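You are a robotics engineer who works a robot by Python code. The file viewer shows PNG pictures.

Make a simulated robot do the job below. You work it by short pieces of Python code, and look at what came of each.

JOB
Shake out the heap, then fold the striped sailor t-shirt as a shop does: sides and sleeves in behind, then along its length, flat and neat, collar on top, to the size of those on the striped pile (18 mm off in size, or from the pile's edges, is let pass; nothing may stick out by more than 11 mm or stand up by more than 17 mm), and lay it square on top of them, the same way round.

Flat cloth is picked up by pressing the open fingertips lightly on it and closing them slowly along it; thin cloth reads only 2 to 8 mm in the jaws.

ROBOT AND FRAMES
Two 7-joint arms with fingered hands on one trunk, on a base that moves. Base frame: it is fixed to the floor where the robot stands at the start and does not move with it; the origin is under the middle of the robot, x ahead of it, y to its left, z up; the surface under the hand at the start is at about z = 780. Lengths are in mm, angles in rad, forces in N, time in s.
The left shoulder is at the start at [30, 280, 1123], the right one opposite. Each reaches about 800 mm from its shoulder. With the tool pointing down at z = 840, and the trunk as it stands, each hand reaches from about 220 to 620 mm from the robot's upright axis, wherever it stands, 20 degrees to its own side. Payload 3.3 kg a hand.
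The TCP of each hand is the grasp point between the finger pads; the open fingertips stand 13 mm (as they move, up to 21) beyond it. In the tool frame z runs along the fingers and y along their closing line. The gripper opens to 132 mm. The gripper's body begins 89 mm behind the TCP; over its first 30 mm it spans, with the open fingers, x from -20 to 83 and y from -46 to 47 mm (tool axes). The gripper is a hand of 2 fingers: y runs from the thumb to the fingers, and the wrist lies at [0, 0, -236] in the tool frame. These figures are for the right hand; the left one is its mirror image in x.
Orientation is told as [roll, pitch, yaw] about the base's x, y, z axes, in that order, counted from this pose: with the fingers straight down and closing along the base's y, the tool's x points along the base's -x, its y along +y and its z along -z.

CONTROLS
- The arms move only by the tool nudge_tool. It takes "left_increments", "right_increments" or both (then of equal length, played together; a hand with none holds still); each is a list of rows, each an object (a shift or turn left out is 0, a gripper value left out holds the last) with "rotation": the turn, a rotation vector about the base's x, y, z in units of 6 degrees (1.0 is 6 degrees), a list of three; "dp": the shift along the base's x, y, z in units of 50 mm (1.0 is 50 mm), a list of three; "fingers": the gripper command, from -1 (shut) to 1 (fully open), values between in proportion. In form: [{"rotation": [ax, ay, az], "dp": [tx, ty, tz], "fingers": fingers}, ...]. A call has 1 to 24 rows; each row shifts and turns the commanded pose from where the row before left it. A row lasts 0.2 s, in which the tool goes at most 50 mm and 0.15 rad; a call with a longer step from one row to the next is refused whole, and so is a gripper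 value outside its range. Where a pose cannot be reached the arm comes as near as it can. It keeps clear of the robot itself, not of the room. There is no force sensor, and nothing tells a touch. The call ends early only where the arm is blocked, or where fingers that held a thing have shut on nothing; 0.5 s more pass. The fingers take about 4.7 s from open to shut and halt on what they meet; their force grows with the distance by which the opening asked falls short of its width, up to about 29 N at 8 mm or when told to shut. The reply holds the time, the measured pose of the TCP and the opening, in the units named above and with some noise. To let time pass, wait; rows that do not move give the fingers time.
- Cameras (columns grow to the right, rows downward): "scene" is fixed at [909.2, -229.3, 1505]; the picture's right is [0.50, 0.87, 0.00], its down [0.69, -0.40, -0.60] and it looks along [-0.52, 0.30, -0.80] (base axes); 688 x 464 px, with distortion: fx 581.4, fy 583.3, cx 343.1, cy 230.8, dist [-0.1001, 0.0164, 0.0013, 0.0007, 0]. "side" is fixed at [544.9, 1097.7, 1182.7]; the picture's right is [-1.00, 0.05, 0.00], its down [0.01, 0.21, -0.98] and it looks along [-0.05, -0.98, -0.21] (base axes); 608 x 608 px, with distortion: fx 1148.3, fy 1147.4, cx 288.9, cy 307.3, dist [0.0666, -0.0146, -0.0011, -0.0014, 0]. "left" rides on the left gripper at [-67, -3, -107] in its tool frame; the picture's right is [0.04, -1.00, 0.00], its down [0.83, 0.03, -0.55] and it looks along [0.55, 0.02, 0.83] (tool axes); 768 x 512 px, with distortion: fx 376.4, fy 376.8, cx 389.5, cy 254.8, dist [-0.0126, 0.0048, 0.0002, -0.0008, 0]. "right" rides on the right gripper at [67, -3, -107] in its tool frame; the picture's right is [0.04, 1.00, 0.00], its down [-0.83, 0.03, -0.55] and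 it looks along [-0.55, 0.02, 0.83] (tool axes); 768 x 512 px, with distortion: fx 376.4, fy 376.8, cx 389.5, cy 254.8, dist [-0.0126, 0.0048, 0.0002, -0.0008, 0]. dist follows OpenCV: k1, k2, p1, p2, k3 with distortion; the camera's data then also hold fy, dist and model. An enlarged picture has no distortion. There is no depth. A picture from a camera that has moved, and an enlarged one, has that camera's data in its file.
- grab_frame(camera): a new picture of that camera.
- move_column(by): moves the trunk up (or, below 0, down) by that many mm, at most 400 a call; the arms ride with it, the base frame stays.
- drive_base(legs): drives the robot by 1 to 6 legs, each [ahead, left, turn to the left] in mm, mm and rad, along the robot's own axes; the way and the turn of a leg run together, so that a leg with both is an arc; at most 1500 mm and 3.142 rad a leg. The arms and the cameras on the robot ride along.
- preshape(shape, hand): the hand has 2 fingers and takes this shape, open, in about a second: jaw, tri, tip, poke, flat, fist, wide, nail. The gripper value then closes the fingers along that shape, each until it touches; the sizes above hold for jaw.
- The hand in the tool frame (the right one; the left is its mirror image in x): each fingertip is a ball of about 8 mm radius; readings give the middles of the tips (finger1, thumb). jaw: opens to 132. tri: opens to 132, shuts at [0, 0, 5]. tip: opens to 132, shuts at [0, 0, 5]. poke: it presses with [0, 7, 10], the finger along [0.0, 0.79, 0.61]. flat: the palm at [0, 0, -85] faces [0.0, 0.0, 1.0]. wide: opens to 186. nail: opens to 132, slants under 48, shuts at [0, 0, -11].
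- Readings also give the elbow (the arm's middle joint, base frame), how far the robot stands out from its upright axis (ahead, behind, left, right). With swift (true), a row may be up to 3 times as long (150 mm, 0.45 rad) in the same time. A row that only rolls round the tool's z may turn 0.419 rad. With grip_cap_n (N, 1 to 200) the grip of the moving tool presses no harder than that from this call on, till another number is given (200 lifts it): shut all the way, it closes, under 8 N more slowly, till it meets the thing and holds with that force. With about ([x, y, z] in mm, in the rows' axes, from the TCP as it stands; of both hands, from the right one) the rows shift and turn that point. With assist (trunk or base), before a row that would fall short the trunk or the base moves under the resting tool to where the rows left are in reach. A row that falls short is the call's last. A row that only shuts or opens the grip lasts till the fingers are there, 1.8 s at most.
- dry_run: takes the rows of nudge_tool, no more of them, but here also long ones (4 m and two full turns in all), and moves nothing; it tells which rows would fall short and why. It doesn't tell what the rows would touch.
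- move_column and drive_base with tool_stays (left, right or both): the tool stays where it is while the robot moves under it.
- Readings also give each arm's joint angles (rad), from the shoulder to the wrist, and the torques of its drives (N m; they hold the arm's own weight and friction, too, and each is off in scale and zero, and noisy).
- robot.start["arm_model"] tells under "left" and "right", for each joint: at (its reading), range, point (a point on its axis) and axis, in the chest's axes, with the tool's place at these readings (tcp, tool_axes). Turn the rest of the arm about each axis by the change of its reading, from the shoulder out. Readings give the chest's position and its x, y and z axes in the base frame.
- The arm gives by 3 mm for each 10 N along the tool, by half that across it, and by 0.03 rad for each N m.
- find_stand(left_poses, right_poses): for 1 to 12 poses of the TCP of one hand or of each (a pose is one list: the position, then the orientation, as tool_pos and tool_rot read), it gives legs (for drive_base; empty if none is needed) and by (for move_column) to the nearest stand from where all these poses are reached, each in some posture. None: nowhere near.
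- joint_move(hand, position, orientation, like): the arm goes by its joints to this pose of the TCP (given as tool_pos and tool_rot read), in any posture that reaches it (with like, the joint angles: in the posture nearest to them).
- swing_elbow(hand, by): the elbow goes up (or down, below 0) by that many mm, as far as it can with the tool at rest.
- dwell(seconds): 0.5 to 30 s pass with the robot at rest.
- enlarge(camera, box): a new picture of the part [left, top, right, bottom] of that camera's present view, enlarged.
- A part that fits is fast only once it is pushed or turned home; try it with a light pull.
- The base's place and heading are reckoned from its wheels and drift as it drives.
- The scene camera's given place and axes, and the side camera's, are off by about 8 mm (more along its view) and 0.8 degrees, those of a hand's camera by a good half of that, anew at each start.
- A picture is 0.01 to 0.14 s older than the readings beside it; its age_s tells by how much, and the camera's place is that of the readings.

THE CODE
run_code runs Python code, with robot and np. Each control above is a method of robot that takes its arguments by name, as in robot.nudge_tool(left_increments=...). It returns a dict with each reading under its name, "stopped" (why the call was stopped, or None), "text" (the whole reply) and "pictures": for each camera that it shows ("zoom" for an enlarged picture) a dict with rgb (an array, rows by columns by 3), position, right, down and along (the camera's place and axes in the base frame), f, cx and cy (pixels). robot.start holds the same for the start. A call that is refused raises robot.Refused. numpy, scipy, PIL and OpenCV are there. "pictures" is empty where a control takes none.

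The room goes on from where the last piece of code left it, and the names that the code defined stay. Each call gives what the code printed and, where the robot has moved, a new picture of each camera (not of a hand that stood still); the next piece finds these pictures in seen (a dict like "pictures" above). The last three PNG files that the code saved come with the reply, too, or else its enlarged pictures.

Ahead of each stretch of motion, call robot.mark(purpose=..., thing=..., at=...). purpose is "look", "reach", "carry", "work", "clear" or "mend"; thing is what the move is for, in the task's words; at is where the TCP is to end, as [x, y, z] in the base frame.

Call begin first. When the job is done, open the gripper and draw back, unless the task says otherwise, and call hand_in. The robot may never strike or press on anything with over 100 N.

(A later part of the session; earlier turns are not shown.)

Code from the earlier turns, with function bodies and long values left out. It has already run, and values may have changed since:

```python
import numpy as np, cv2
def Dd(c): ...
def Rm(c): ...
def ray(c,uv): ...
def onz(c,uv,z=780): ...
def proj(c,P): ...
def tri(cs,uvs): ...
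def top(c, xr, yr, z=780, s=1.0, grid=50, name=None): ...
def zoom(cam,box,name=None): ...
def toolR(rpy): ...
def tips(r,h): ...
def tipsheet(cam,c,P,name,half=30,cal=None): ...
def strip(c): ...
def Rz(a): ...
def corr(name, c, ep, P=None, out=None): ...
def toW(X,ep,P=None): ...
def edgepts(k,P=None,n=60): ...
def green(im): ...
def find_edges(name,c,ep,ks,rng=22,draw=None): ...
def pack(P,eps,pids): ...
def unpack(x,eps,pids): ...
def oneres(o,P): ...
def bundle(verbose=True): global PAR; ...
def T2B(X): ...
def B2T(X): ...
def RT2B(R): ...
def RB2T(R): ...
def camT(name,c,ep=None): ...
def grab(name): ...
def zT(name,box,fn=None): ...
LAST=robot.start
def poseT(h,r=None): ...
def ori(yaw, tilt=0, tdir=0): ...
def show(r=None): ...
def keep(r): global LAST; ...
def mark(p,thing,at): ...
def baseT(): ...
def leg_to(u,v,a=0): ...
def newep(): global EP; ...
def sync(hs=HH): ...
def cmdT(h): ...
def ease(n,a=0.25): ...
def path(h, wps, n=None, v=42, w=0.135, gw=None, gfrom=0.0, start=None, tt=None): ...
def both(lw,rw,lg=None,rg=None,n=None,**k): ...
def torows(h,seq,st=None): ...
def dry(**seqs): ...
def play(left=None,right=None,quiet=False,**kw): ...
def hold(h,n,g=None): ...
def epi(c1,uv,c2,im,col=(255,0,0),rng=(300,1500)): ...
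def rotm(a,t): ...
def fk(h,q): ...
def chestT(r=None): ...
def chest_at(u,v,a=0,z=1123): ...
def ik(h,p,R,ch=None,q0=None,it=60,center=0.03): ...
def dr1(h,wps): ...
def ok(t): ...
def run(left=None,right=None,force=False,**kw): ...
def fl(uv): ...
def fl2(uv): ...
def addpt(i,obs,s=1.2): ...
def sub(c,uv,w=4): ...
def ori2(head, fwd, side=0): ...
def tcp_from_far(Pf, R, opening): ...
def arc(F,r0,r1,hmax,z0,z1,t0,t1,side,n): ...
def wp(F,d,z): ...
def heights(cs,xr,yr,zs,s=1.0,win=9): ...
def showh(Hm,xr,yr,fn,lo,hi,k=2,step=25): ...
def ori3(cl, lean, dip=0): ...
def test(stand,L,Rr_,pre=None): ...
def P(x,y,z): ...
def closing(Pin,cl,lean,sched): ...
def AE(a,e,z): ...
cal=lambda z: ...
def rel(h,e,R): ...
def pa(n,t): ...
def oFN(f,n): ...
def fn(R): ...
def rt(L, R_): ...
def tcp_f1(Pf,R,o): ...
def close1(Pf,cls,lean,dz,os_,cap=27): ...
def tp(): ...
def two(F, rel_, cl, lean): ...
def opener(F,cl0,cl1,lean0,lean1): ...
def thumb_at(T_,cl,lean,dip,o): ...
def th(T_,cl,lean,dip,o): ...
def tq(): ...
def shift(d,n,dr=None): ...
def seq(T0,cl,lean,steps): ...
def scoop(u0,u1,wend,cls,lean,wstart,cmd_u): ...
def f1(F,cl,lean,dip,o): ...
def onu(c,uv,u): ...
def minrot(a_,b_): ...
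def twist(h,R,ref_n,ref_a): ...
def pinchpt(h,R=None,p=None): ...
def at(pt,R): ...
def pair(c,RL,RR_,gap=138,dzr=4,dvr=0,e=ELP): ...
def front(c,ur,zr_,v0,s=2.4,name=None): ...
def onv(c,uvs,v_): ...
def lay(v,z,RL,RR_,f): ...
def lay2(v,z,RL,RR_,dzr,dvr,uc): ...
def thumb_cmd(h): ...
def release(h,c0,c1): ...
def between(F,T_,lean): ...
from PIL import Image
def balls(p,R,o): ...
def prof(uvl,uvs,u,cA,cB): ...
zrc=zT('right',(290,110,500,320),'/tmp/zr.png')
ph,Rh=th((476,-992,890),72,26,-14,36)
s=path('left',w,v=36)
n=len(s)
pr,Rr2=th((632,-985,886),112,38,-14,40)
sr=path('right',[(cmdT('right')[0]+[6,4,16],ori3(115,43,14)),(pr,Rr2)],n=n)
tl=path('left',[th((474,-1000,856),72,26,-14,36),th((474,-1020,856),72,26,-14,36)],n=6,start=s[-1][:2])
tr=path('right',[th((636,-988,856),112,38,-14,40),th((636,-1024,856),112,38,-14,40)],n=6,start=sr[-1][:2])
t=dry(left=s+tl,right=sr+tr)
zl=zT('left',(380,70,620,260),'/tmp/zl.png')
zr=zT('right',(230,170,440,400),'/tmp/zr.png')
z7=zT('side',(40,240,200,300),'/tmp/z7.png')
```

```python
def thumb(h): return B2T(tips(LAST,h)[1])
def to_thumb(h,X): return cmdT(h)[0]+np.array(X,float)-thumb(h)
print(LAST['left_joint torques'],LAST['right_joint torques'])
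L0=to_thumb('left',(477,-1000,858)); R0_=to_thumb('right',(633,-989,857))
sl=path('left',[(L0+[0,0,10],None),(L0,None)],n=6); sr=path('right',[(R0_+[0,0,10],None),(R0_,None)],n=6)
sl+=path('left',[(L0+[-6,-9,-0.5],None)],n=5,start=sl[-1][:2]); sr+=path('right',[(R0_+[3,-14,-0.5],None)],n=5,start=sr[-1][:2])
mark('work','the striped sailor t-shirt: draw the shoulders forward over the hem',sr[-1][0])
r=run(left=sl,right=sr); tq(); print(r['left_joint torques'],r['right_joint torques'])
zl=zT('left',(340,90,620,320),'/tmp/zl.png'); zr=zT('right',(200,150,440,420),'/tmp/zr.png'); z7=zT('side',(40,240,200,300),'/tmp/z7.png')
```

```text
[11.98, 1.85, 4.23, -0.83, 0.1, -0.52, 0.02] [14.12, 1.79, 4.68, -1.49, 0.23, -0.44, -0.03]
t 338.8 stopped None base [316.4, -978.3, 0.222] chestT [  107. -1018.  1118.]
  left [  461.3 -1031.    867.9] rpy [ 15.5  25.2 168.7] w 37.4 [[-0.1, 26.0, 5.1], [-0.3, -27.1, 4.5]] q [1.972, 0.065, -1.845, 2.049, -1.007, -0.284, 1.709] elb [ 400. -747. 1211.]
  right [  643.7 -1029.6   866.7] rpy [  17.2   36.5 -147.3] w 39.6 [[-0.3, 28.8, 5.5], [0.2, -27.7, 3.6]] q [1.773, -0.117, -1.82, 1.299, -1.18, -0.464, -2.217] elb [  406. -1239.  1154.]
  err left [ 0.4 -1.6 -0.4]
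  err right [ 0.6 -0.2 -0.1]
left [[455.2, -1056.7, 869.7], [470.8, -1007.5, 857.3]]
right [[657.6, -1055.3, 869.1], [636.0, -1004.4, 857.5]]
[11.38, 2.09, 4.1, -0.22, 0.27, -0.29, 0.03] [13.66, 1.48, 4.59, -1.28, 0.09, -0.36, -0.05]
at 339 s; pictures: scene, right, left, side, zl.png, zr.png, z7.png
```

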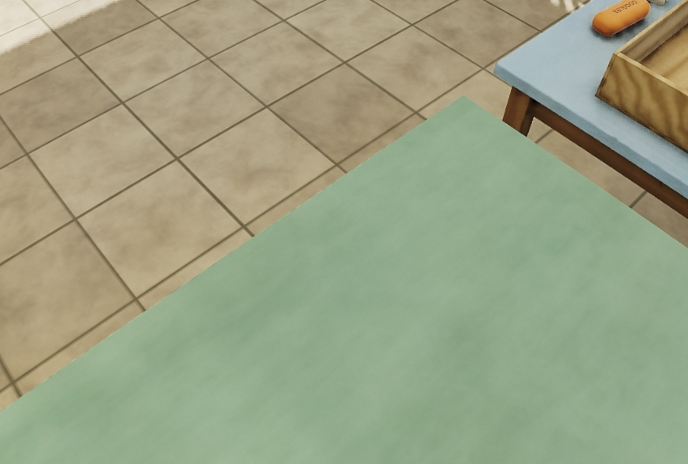

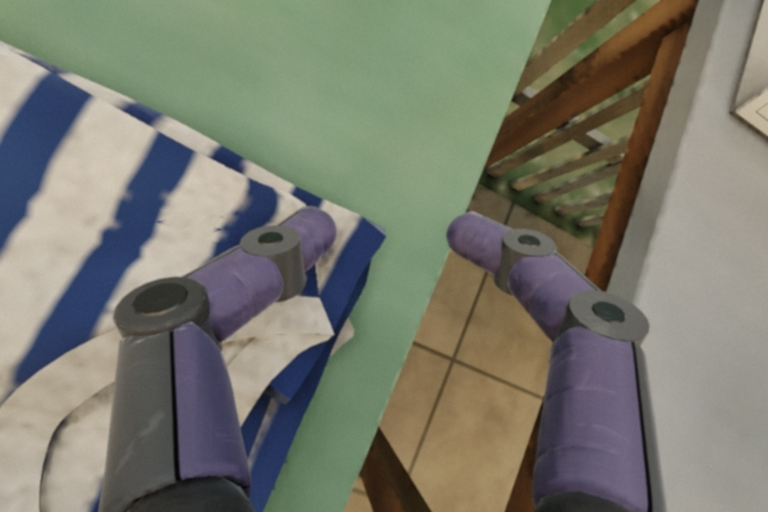

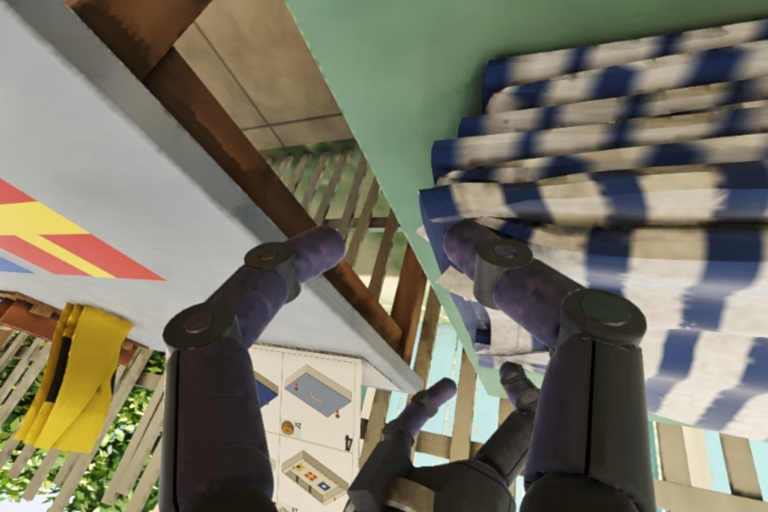

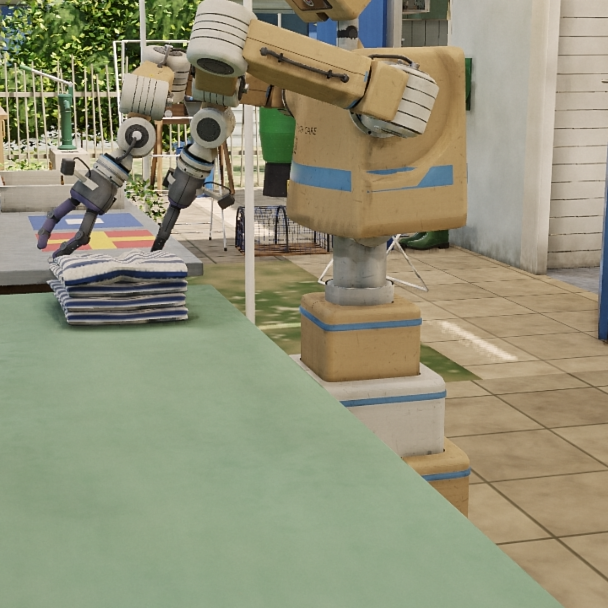

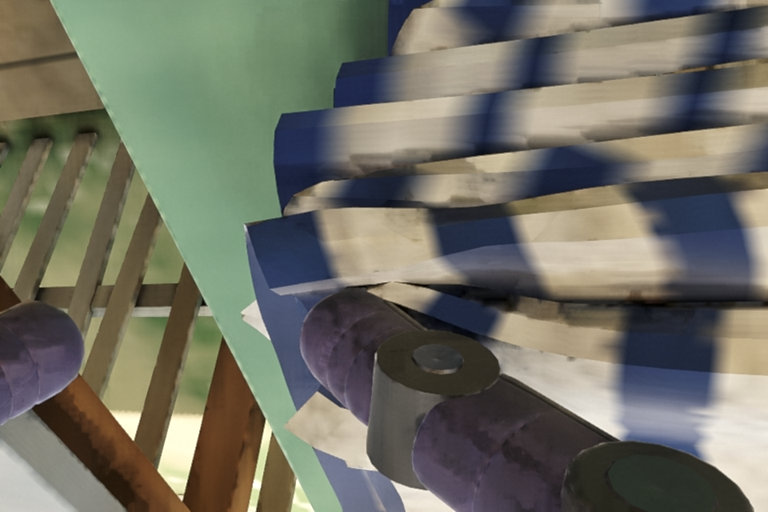

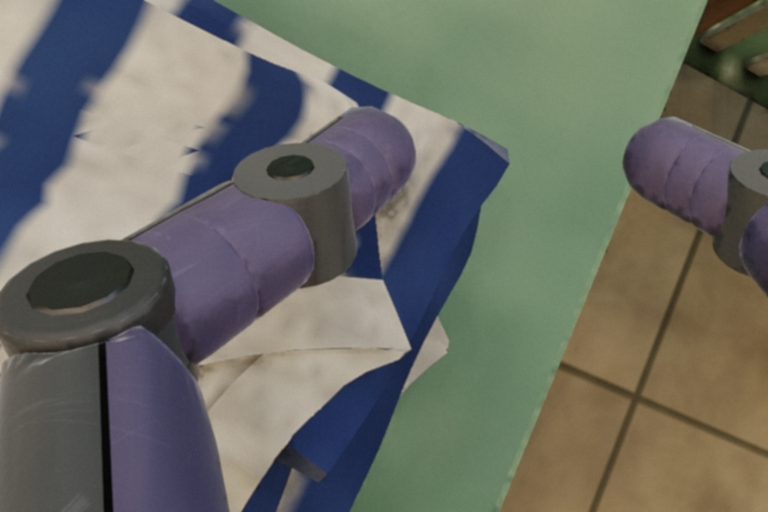

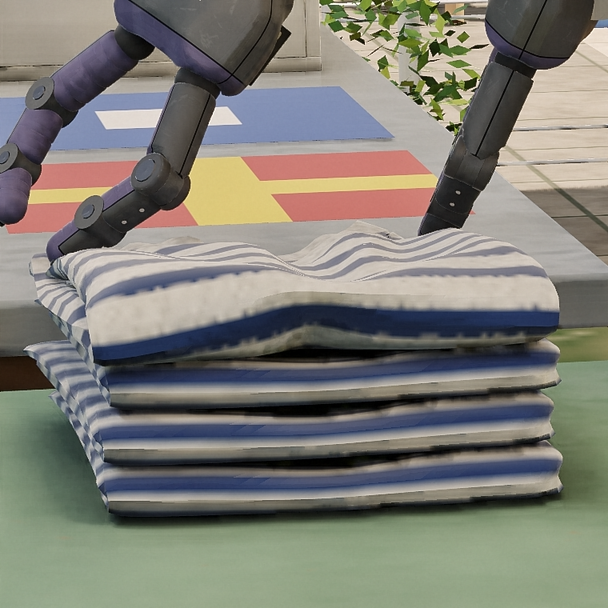

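```python
print('far tip',onz(zr,[(410,350)],854).round(1),'base',onz(zr,[(383,280)],853).round(1),'hem',onz(zr,[(508,153)],847).round(1),'sled tip',onz(zr,[(448,350)],830.6).round(1))
print('chest blue stripe at far edge',onz(zr,[(250,57),(298,74),(357,103)],853).round(1).tolist())
print(' before',onz(zrc,[(168,32),(212,38),(266,58)],854).round(1).tolist())
print('near tip',onz(zl,[(287,427)],858).round(1),'hem',onz(zl,[(246,225)],843).round(1),'corner',onz(zl,[(370,292),(390,284),(445,292),(500,315)],853).round(1).tolist(),'sled',onz(zl,[(278,116)],826).round(1))
for z in (850,854,858): print(z,onz(zl,[(287,427)],z).round(1),onz(zl,[(628,307),(716,310)],z).round(1).tolist())
```

```text
far tip [[  605.6 -1028.1   854. ]] base [[  615.4 -1018.1   853. ]] hem [[  649.4 -1031.2   847. ]] sled tip [[  606.7 -1039.7   830.6]]
chest blue stripe at far edge [[642.8, -979.2, 853.0], [643.9, -987.9, 853.0], [643.8, -999.8, 853.0]]
 before [[642.8, -960.8, 854.0], [644.0, -972.5, 854.0], [643.1, -987.2, 854.0]]
near tip [[  501.5 -1028.5   858. ]] hem [[  456.9 -1027.4   843. ]] corner [[463.6, -1006.2, 853.0], [461.6, -1002.7, 853.0], [464.0, -994.6, 853.0], [470.4, -986.7, 853.0]] sled [[  448.7 -1022.6   826. ]]
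850 [[  516.5 -1033.5   850. ]] [[472.9, -968.5, 850.0], [474.0, -956.8, 850.0]]
854 [[  509. -1031.   854.]] [[467.4, -969.0, 854.0], [468.5, -957.9, 854.0]]
858 [[  501.5 -1028.5   858. ]] [[462.0, -969.6, 858.0], [463.0, -959.0, 858.0]]
at 339 s; pictures: none, as the robot has not moved
```

```python
s=shift(np.array([-3,-11,-0.5]),6,np.array([2.5,-15,-0.5]))
mark('work','the striped sailor t-shirt: draw the shoulders forward over the hem',s['right'][-1][0])
r=run(**s); tq(); print(r['left_joint torques'],r['right_joint torques'])
zl=zT('left',(340,90,620,320),'/tmp/zl.png'); zr=zT('right',(200,150,440,420),'/tmp/zr.png'); z7=zT('side',(40,240,200,300),'/tmp/z7.png')
```

```text
t 341.0 stopped None base [316.4, -978.3, 0.222] chestT [  107. -1019.  1118.]
  left [  457.6 -1043.    867.4] rpy [ 15.4  25.2 168.7] w 36.3 [[-0.1, 26.0, 5.1], [-0.5, -25.3, 3.8]] q [1.969, 0.021, -1.836, 2.023, -1.018, -0.283, 1.731] elb [ 400. -761. 1210.]
  right [  646.7 -1046.    866.3] rpy [  17.3   36.6 -147.3] w 40.0 [[-0.3, 28.8, 5.5], [0.2, -27.7, 3.6]] q [1.777, -0.063, -1.824, 1.349, -1.171, -0.473, -2.222] elb [  408. -1255.  1156.]
  err left [-0.3 -2.7 -0.4]
  err right [ 1.  -1.6 -0. ]
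left [[451.5, -1068.8, 869.2], [466.1, -1020.9, 857.8]]
right [[660.5, -1071.7, 868.8], [639.0, -1020.8, 857.0]]
[11.44, 2.15, 4.2, -0.62, 0.23, -0.5, -0.01] [14.48, 1.33, 5.15, -1.27, 0.29, -0.43, -0.03]
at 341 s; pictures: scene, right, left, side, zl.png, zr.png, z7.png
```

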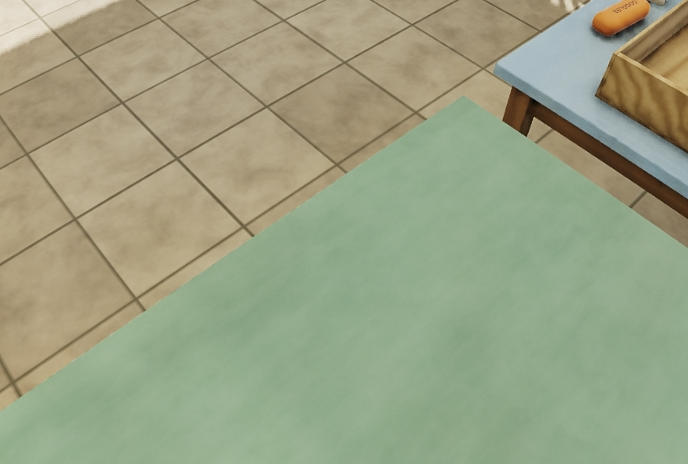

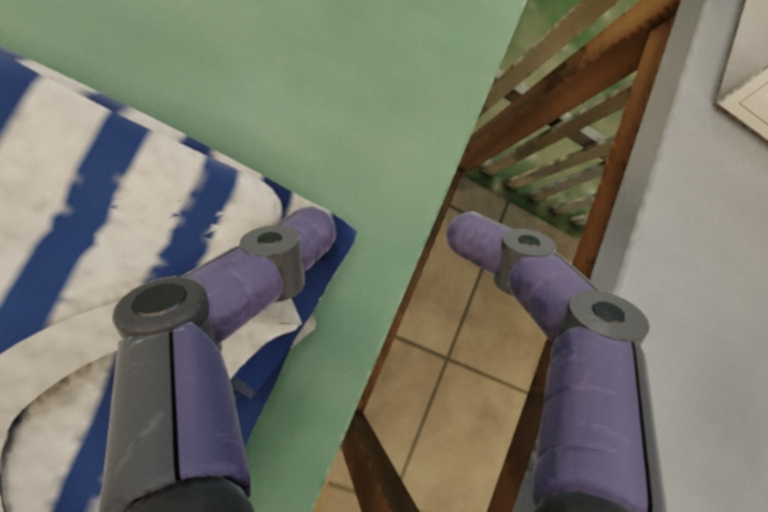

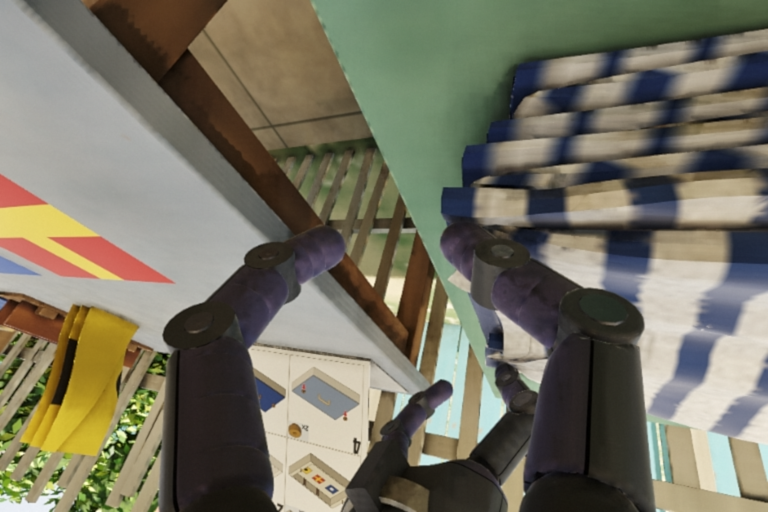

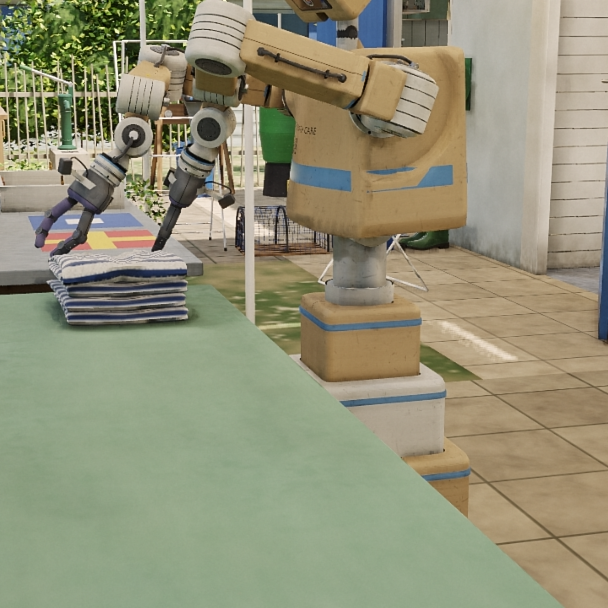

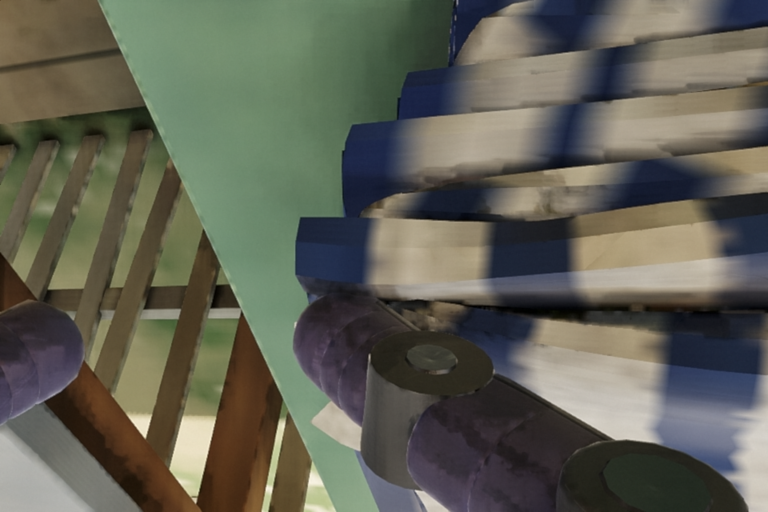

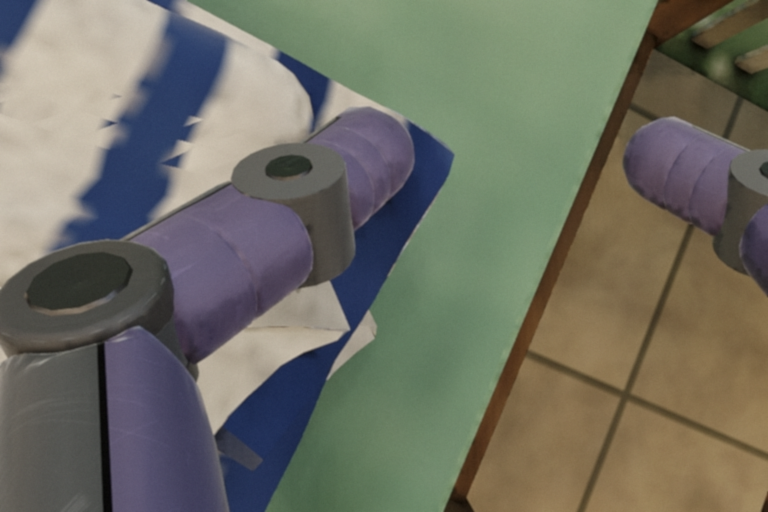

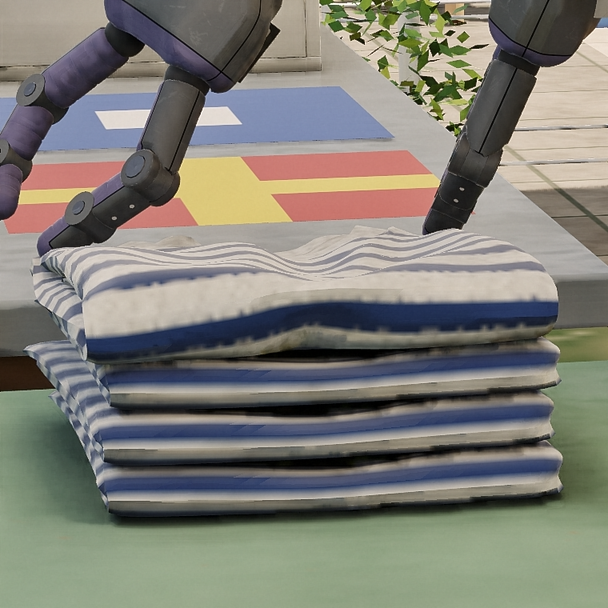

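```python
print('far tip',onz(zr,[(349,330)],854).round(1),'hem',onz(zr,[(453,156)],847).round(1),'hem mid',onz(zr,[(330,378),(268,510)],843).round(1).tolist(),'sled tip',onz(zr,[(376,337)],830.6).round(1))
print('chest blue stripe at far edge + corner',onz(zr,[(168,12),(226,40),(285,68),(308,100),(312,125)],854).round(1).tolist())
print('hem-layer stripes',onz(zr,[(277,52),(328,78),(408,122)],849).round(1).tolist())
print('near tip',onz(zl,[(312,420)],857).round(1),'hem',onz(zl,[(299,219)],843).round(1),'corner',onz(zl,[(385,302),(455,312),(535,322)],853).round(1).tolist(),'sled',onz(zl,[(350,126)],826).round(1))
print(onz(zl,[(668,312),(755,315)],856).round(1).tolist())
zz=zT('left',(460,320,560,400),'/tmp/zz.png'); z8=zT('side',(40,240,100,290),'/tmp/z8.png')
```

```text
far tip [[  607.8 -1032.7   854. ]] hem [[  646.8 -1037.6   847. ]] hem mid [[597.0, -1034.1, 843.0], [570.5, -1033.9, 843.0]] sled tip [[  606.5 -1040.4   830.6]]
chest blue stripe at far edge + corner [[646.5, -980.5, 854.0], [646.5, -991.1, 854.0], [646.6, -1002.2, 854.0], [643.1, -1008.3, 854.0], [639.2, -1010.9, 854.0]]
hem-layer stripes [[649.7, -998.9, 849.0], [649.5, -1009.3, 849.0], [648.6, -1026.5, 849.0]]
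near tip [[  495.3 -1035.    857. ]] hem [[  451.9 -1029.8   843. ]] corner [[461.9, -1016.2, 853.0], [465.0, -1005.6, 853.0], [468.0, -993.8, 853.0]] sled [[  448.3 -1022.9   826. ]]
[[461.7, -976.5, 856.0], [462.7, -966.0, 856.0]]
at 341 s; pictures: zz.png, z8.png
```

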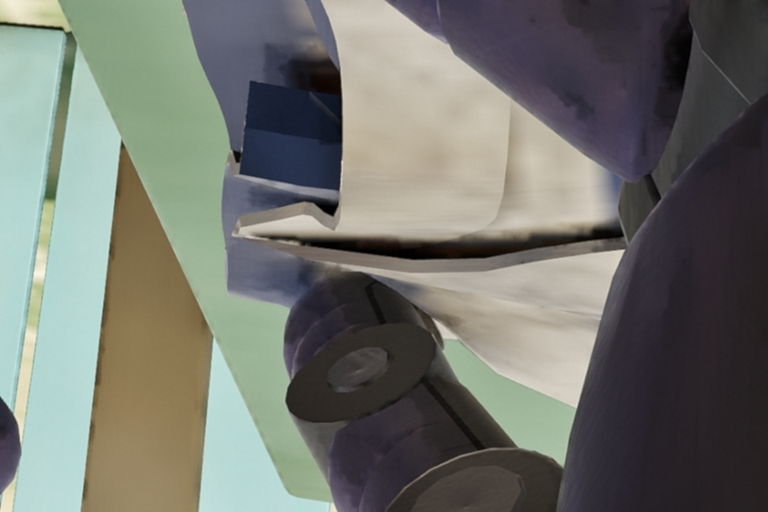

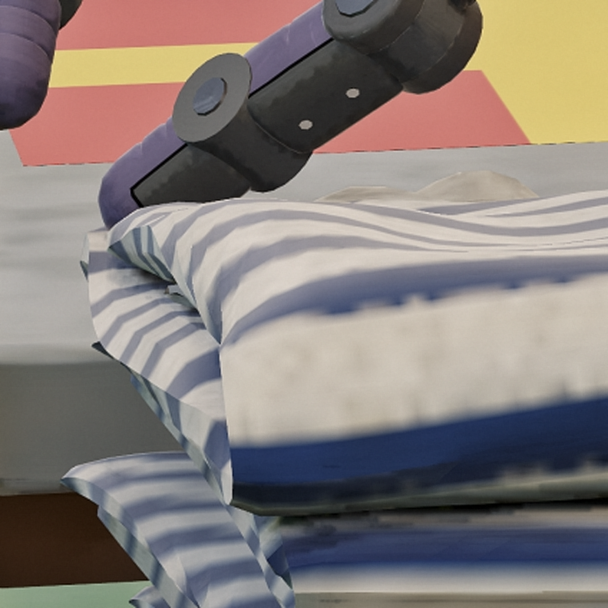

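```python
e=np.array([0.8,-0.5,0.0])
pA,RA=th((637,-1018,872),112,38,-8,43); pB,RB=th((632,-1005,872),112,40,20,50); pC,RC=th((632,-1004,855.5),112,40,26,50)
s=path('right',[(pA-e,RA),(pB-e,RB),(pC-e,RC)],n=12,gw=51,gfrom=0.2)
for p_,R_,g in s:
    F,T_=balls(p_,R_,50); print(F.round(0),T_.round(0))
s+=path('right',[(pC-e+[1,-8,0],RC)],n=4,start=s[-1][:2])
mark('mend','the striped sailor t-shirt: draw the far shoulder forward over the hem',s[-1][0])
r=run(right=s); tq(); print(r['right_joint torques'])
zr=zT('right',(200,100,470,370),'/tmp/zr.png'); zz=zT('left',(440,300,580,420),'/tmp/zz.png'); z8=zT('side',(40,240,100,290),'/tmp/z8.png')
```

```text
[  661. -1074.   874.] [  636. -1014.   859.]
[  660. -1075.   879.] [  635. -1014.   868.]
[  659. -1075.   880.] [  634. -1014.   873.]
[  658. -1074.   877.] [  634. -1013.   874.]
[  658. -1073.   873.] [  633. -1011.   875.]
[  657. -1071.   869.] [  632. -1010.   876.]
[  656. -1068.   864.] [  632. -1008.   875.]
[  655. -1066.   859.] [  632. -1006.   875.]
[  655. -1063.   852.] [  631. -1005.   873.]
[  654. -1061.   844.] [  631. -1004.   868.]
[  654. -1059.   832.] [  631. -1004.   860.]
[  653. -1059.   827.] [  631. -1003.   856.]
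t 345.3 stopped None base [316.4, -978.3, 0.222] chestT [  107. -1019.  1118.]
  left [  457.8 -1043.6   867.4] rpy [ 15.4  25.2 168.7] w 37.0 [[-0.1, 26.0, 5.1], [0.0, -26.6, 5.4]] q [1.969, 0.023, -1.836, 2.023, -1.018, -0.283, 1.73] elb [ 401. -760. 1210.]
  right [  641.4 -1043.2   845. ] rpy [ -32.4   35.4 -178. ] w 49.2 [[-0.1, 33.4, 5.5], [-0.4, -32.4, 5.1]] q [1.522, 0.398, -1.66, 1.525, -0.627, -0.25, -2.384] elb [  399. -1387.  1087.]
  err right [ 0.4 -1.5  0.5]
left [[451.7, -1069.3, 869.2], [467.7, -1020.9, 856.3]]
right [[655.2, -1068.0, 826.6], [632.5, -1013.4, 855.4]]
[13.98, 0.16, 6.24, 0.23, 1.12, -0.04, -0.04]
at 345 s; pictures: scene, right, side, zr.png, zz.png, z8.png
```

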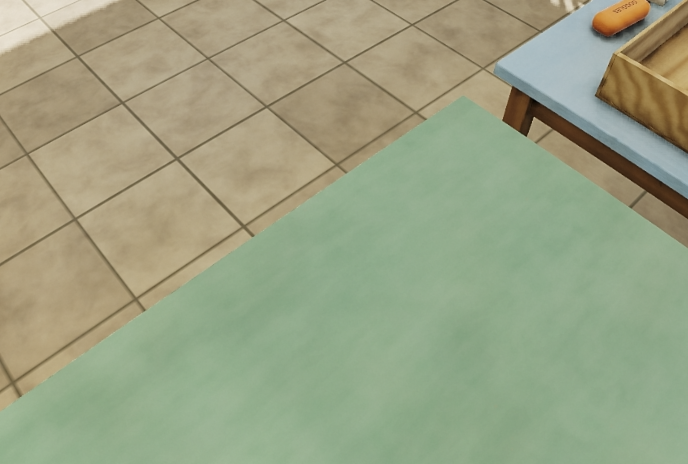

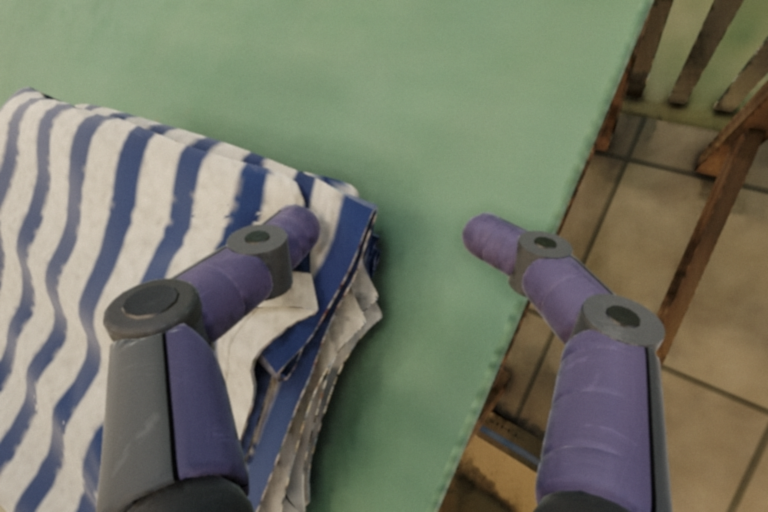

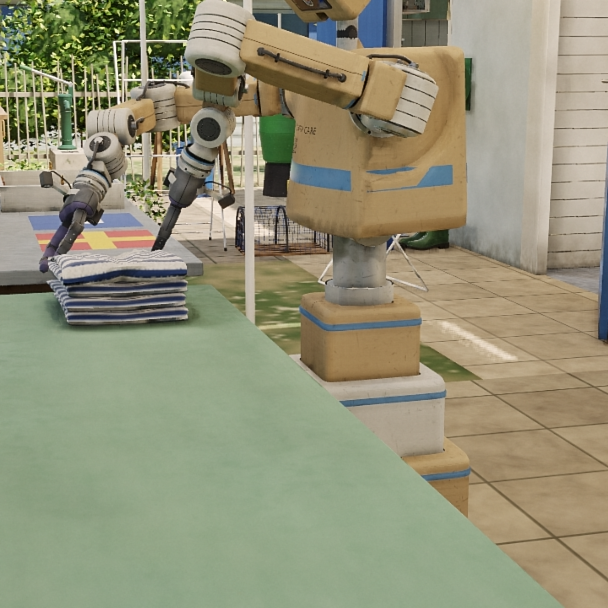

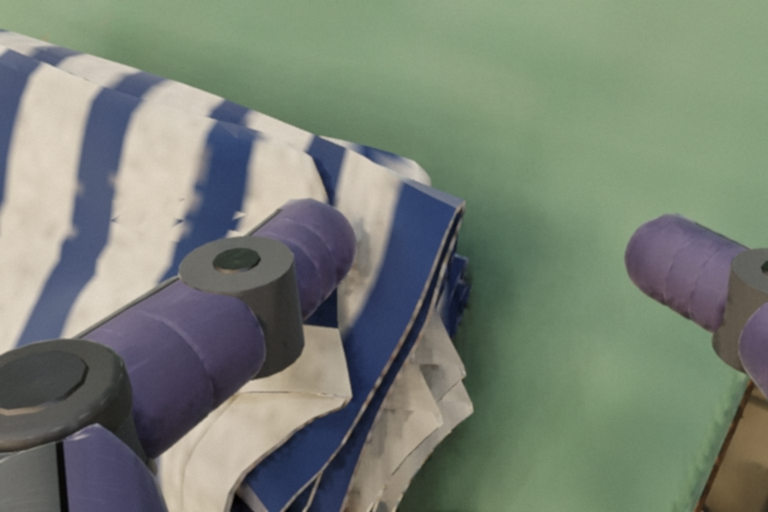

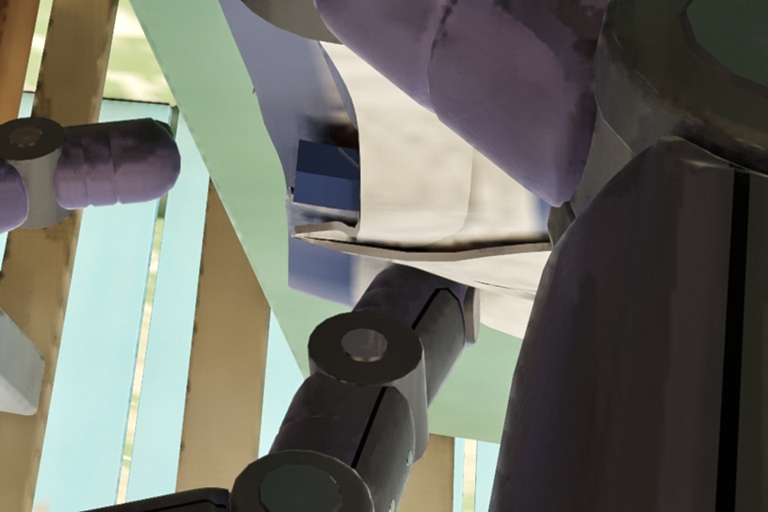

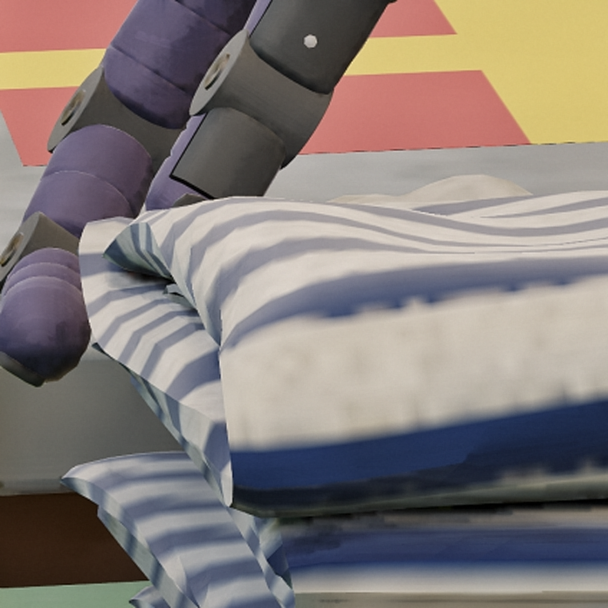

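```python
print('far tip',onz(zr,[(351,400)],854).round(1),'base',onz(zr,[(338,328)],853).round(1),'hem',onz(zr,[(465,203)],847).round(1),'sled tip',onz(zr,[(442,424),(472,411),(465,376)],830.6).round(1).tolist())
for z in (850,854): print('chest blue stripe at far edge + corner',onz(zr,[(217,122),(258,134),(305,152),(322,175),(330,200)],z).round(1).tolist())
print('hem-layer stripes',onz(zr,[(315,135),(347,147),(405,178)],849).round(1).tolist())
print('thumb px',proj(zr,np.array([thumb('right')])).round(0))
pa('tip',tri([zr,zz],[(351,400),(292,234)])); pa('hem corner',tri([zr,zz],[(465,203),(289,287)]))
```

```text
far tip [[  609.3 -1033.5   854. ]] base [[  619.5 -1024.7   853. ]] hem [[  649.  -1036.3   847. ]] sled tip [[606.9, -1040.7, 830.6], [612.0, -1045.8, 830.6], [617.7, -1041.5, 830.6]]
chest blue stripe at far edge + corner [[646.8, -973.9, 850.0], [647.4, -986.2, 850.0], [647.4, -999.8, 850.0], [644.3, -1005.9, 850.0], [640.4, -1009.9, 850.0]]
chest blue stripe at far edge + corner [[646.6, -978.5, 854.0], [647.2, -990.4, 854.0], [647.2, -1003.5, 854.0], [644.3, -1009.4, 854.0], [640.5, -1013.3, 854.0]]
hem-layer stripes [[651.3, -999.7, 849.0], [651.2, -1008.3, 849.0], [649.4, -1023.6, 849.0]]
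thumb px [[310. 239.]]
tip                    [  608.9 -1032.7   852.7] a -1081.5 e 516.6 [0. 0.]
hem corner             [  648.8 -1038.3   849.8] a -1090.6 e 555.8 [0.3 0.3]
at 345 s; pictures: none, as the robot has not moved
```

```python
A=to_thumb('right',(632,-1011,866)); B=to_thumb('right',(631,-1005,864)); C=to_thumb('right',(631,-1005,850.5))
s=path('right',[(A,None),(B,None),(C,None)],n=8)
s+=path('right',[(C+[1.5,-10,0],None)],n=5,start=s[-1][:2])
mark('mend','the striped sailor t-shirt: draw the far shoulder forward over the hem',s[-1][0])
r=run(right=s); tq(); print(r['right_joint torques'])
zr0=zr
zr=zT('right',(200,100,470,370),'/tmp/zr.png'); zz=zT('left',(440,300,580,420),'/tmp/zz.png'); zd=zT('side',(25,210,205,340),'/tmp/zd.png')
```

```text
t 348.4 stopped None base [316.4, -978.2, 0.222] chestT [  107. -1019.  1118.]
  left [  457.7 -1043.4   867.4] rpy [ 15.4  25.2 168.7] w 37.0 [[-0.1, 26.0, 5.1], [0.0, -26.6, 5.4]] q [1.969, 0.023, -1.836, 2.023, -1.018, -0.283, 1.728] elb [ 401. -760. 1210.]
  right [  641.7 -1043.4   842. ] rpy [ -33.    35.5 -178.3] w 51.8 [[-0.1, 33.4, 5.5], [0.1, -34.3, 4.7]] q [1.51, 0.403, -1.662, 1.522, -0.611, -0.246, -2.395] elb [  399. -1388.  1084.]
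  err right [ 0.7 -0.1  2.4]
left [[451.6, -1069.1, 869.2], [467.6, -1020.7, 856.3]]
right [[655.6, -1068.0, 823.4], [632.3, -1012.3, 854.1]]
[12.32, 1.38, 4.18, -0.21, -0.22, -0.26, -0.13]
at 348 s; pictures: scene, right, side, zr.png, zz.png, zd.png
```

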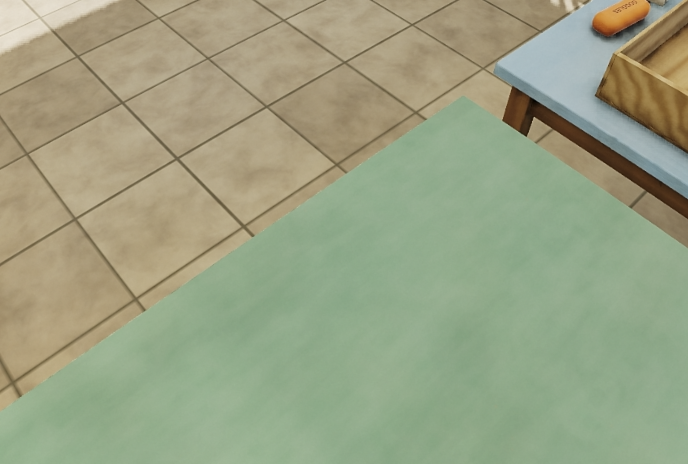

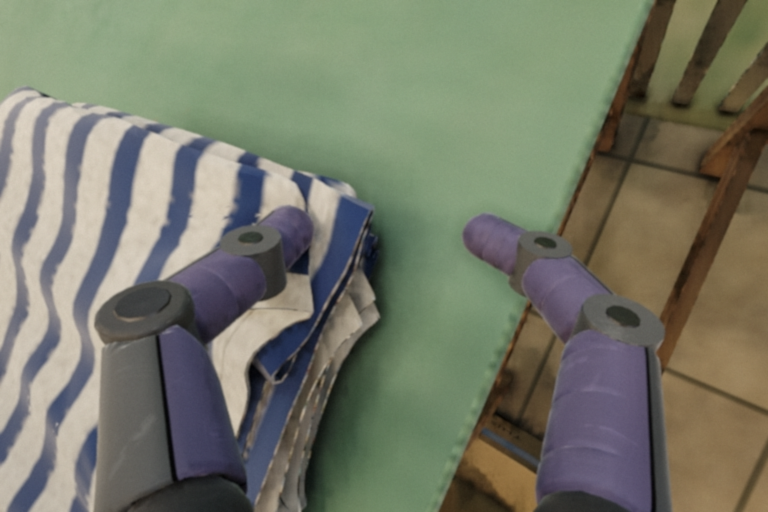

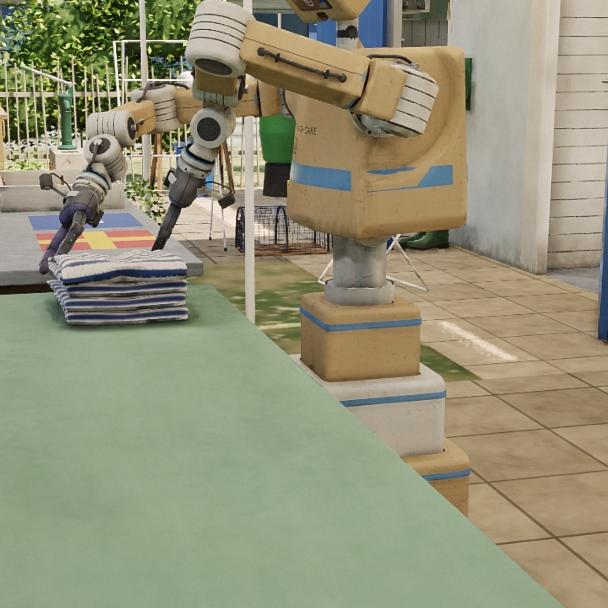

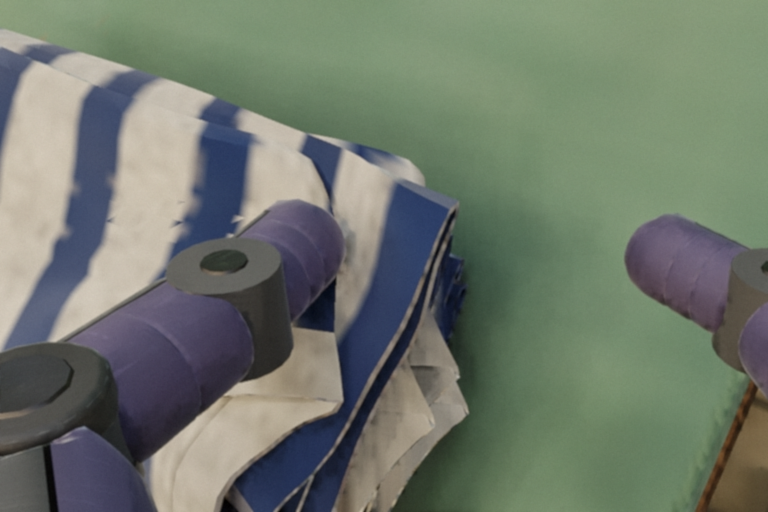

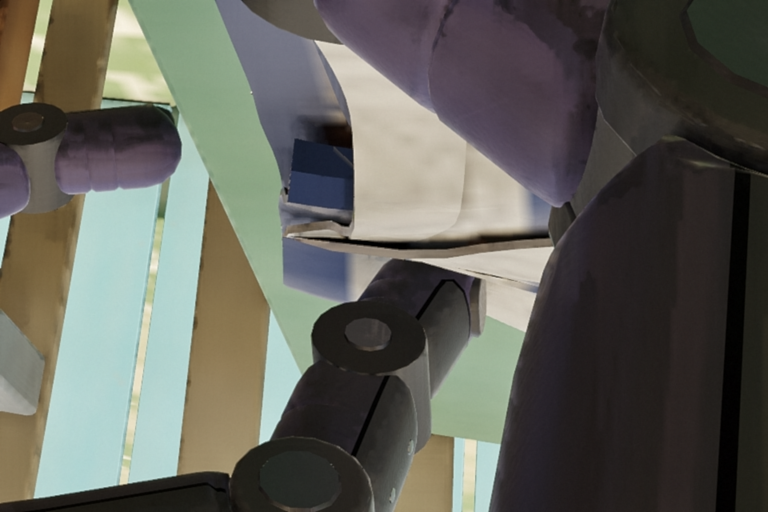

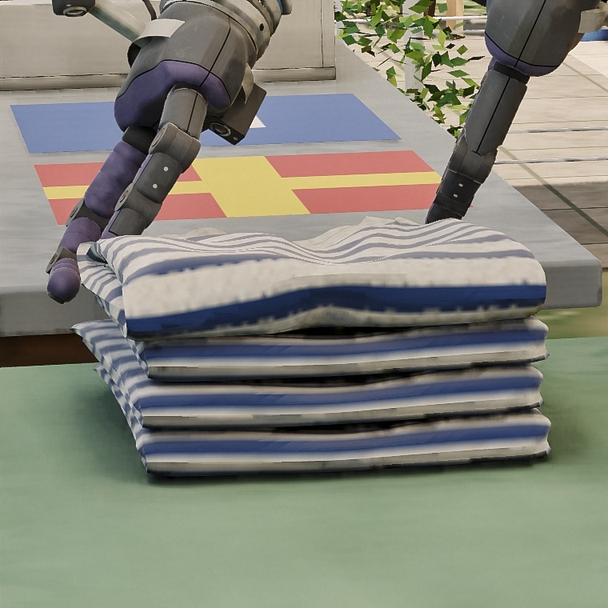

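```python
p,R=cmdT('right')
s=path('right',[(p+[1,-5,1.8],None)],n=4)
r=run(right=s); tq(); print(r['right_joint torques'])
zr1=zr; zz1=zz
zr=zT('right',(200,100,470,370),'/tmp/zr.png'); zz=zT('left',(440,300,580,420),'/tmp/zz.png')
a=top(zr1,(570,670),(-1060,-930),z=852,s=4.5,grid=10); b_=top(zr,(570,670),(-1060,-930),z=852,s=4.5,grid=10)
Image.fromarray(np.vstack([a,b_])).save('/tmp/t.png')
```

```text
t 349.5 stopped None base [316.4, -978.3, 0.222] chestT [  107. -1019.  1118.]
  left [  457.7 -1043.5   867.4] rpy [ 15.4  25.2 168.7] w 37.0 [[-0.1, 26.0, 5.1], [0.0, -26.6, 5.4]] q [1.969, 0.023, -1.836, 2.023, -1.018, -0.283, 1.73] elb [ 401. -760. 1210.]
  right [  642.5 -1048.6   842.4] rpy [ -32.8   35.4 -178.2] w 49.6 [[-0.1, 33.4, 5.5], [0.1, -31.5, 3.6]] q [1.513, 0.415, -1.662, 1.525, -0.614, -0.239, -2.4] elb [  397. -1392.  1085.]
  err right [ 0.5 -0.3  1. ]
left [[451.6, -1069.2, 869.2], [467.6, -1020.8, 856.3]]
right [[656.3, -1073.3, 823.8], [633.5, -1020.5, 853.9]]
[13.64, 1.03, 5.2, -0.1, 0.44, -0.23, -0.11]
at 350 s; pictures: scene, right, side, zr.png, zz.png, t.png
```

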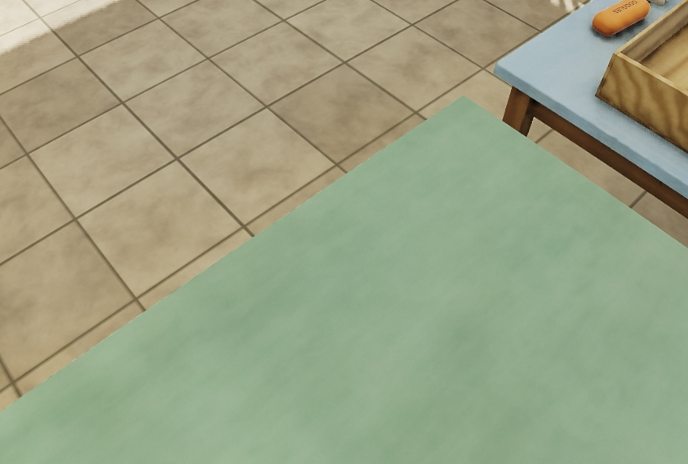

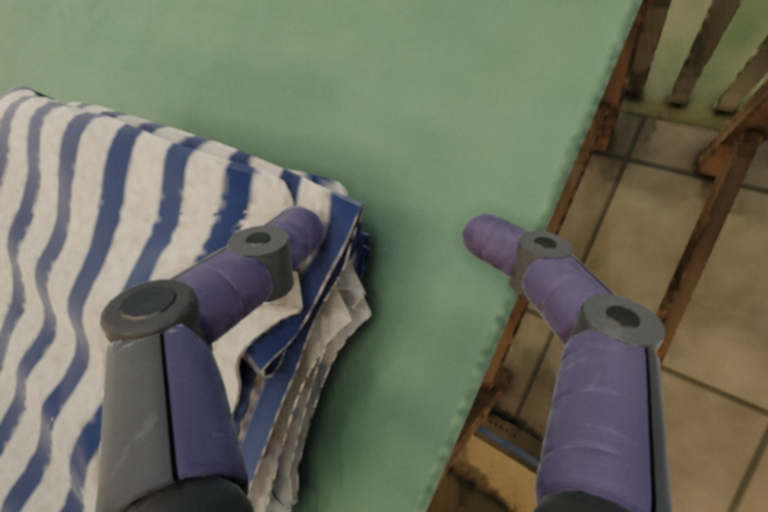

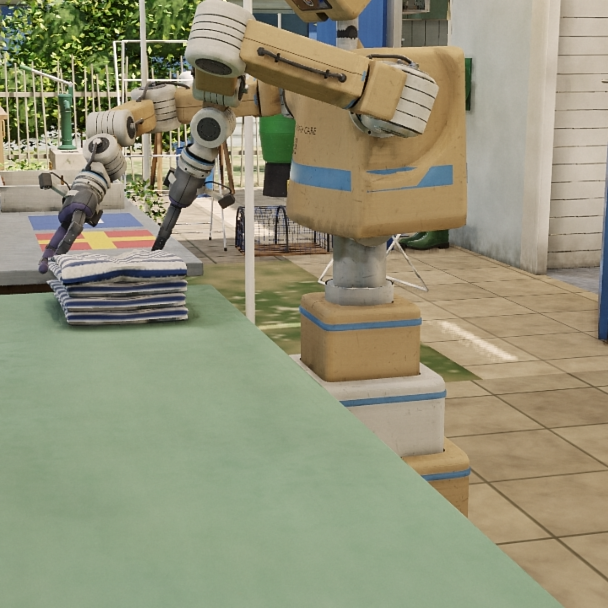

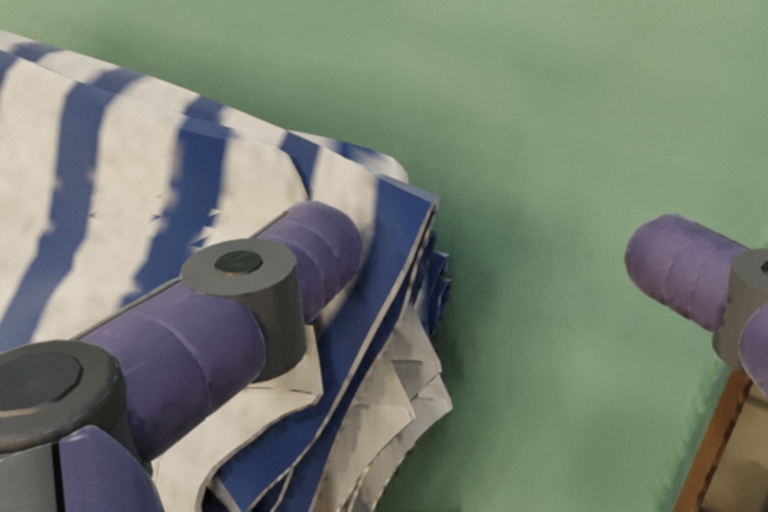

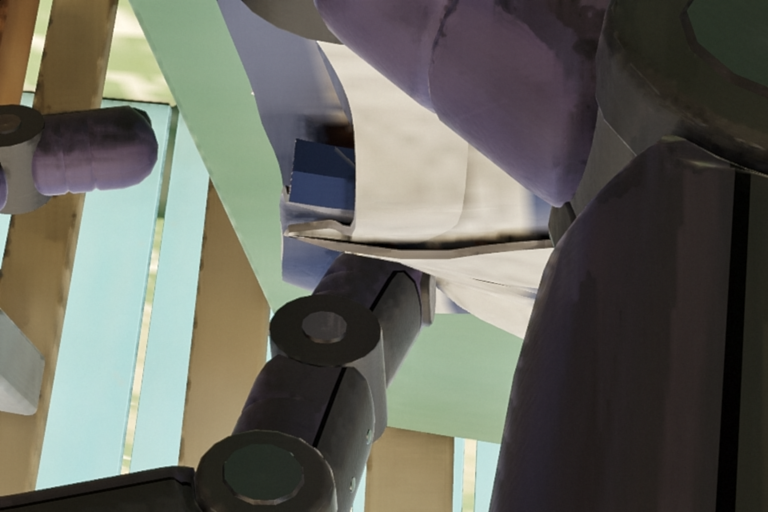

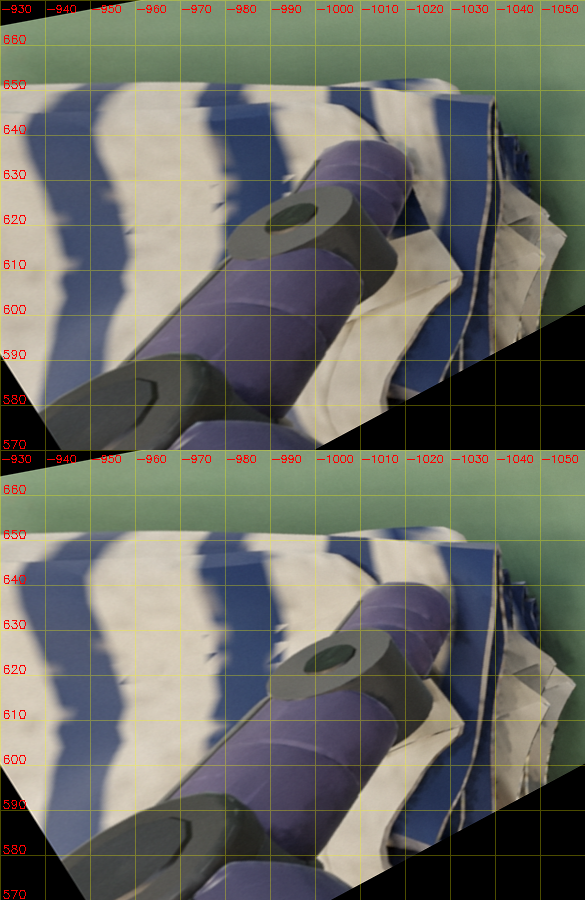

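```python
print([l for l in LAST['text'].split('\n') if 'allow' in l])
p0,R0q=cmdT('right')
for cl in (180,165,150):
  for lean in (0,15,30):
    for dip in (0,-10):
        pH,RH=th((604,-990,878),cl,lean,dip,40); pC,RC=th((604,-990,860),cl,lean,dip,40)
        s=path('right',[(p0+[0,0,22],R0q),(pH+[0,-5,8],ori3((cl+112)/2+15,(lean+40)/2-5,(dip+26)/2-8)),(pH,RH),(pC,RC),(pC+[-14,0,0],RC),(pC+[-14,-20,8],RC)],n=24)
        t=dry(right=s); print(cl,lean,dip,ok(t),'' if ok(t) else t[:170].replace('\n',' '))
```

```text
["right joints allow a turn about the tool's z of: [6.283, -1.047]"]
180 0 0 False right hand would fall short: row 14, 15, 16, 17, 18, 19, 20 (row 14: the arm would meet the robot's body; short by 3.0 mm and 0.07 rad; no clear posture reaches the last 
180 0 -10 False right hand would fall short: row 15, 16, 17, 18, 19, 20 (row 15: the arm would meet the robot's body; short by 3.0 mm and 0.087 rad; no clear posture reaches the last pos
180 15 0 False right hand would fall short: row 17, 18, 19, 20 (row 17: the arm would meet the robot's body; short by 1.0 mm and 0.052 rad; no clear posture reaches the last pose from h
180 15 -10 False right hand would fall short: row 19, 20 (row 19: the arm would meet the robot's body; short by 3.0 mm and 0.087 rad; another posture of the arm reaches the last pose; wit
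180 30 0 True 
180 30 -10 True 
165 0 0 False right hand would fall short: row 15, 16, 17, 18, 19, 20 (row 15: the arm would meet the robot's body; short by 3.0 mm and 0.07 rad; no clear posture reaches the last pose
165 0 -10 False right hand would fall short: row 15, 16, 17, 18, 19, 20 (row 15: the arm would meet the robot's body; short by 2.0 mm and 0.052 rad; no clear posture reaches the last pos
165 15 0 False right hand would fall short: row 19, 20 (row 19: the arm would meet the robot's body; short by 3.0 mm and 0.07 rad; another posture of the arm reaches the last pose; with
165 15 -10 False right hand would fall short: row 20 (row 20: the arm would meet the robot's body; short by 11.0 mm and 0.035 rad; another posture of the arm reaches the last pose; with a
165 30 0 True 
165 30 -10 True 
150 0 0 False right hand would fall short: row 16, 17, 18, 19, 20 (row 16: the arm would meet the robot's body; short by 2.0 mm and 0.07 rad; no clear posture reaches the last pose fro
150 0 -10 False right hand would fall short: row 16, 17, 18, 19, 20 (row 16: the arm would meet the robot's body; short by 2.0 mm and 0.07 rad; no clear posture reaches the last pose fro
150 15 0 False right hand would fall short: row 19 (row 19: the arm would meet the robot's body; short by 4.0 mm and 0.052 rad; another posture of the arm reaches the last pose; with as
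150 15 -10 True 
150 30 0 True 
150 30 -10 True
at 350 s; pictures: scene, side
```

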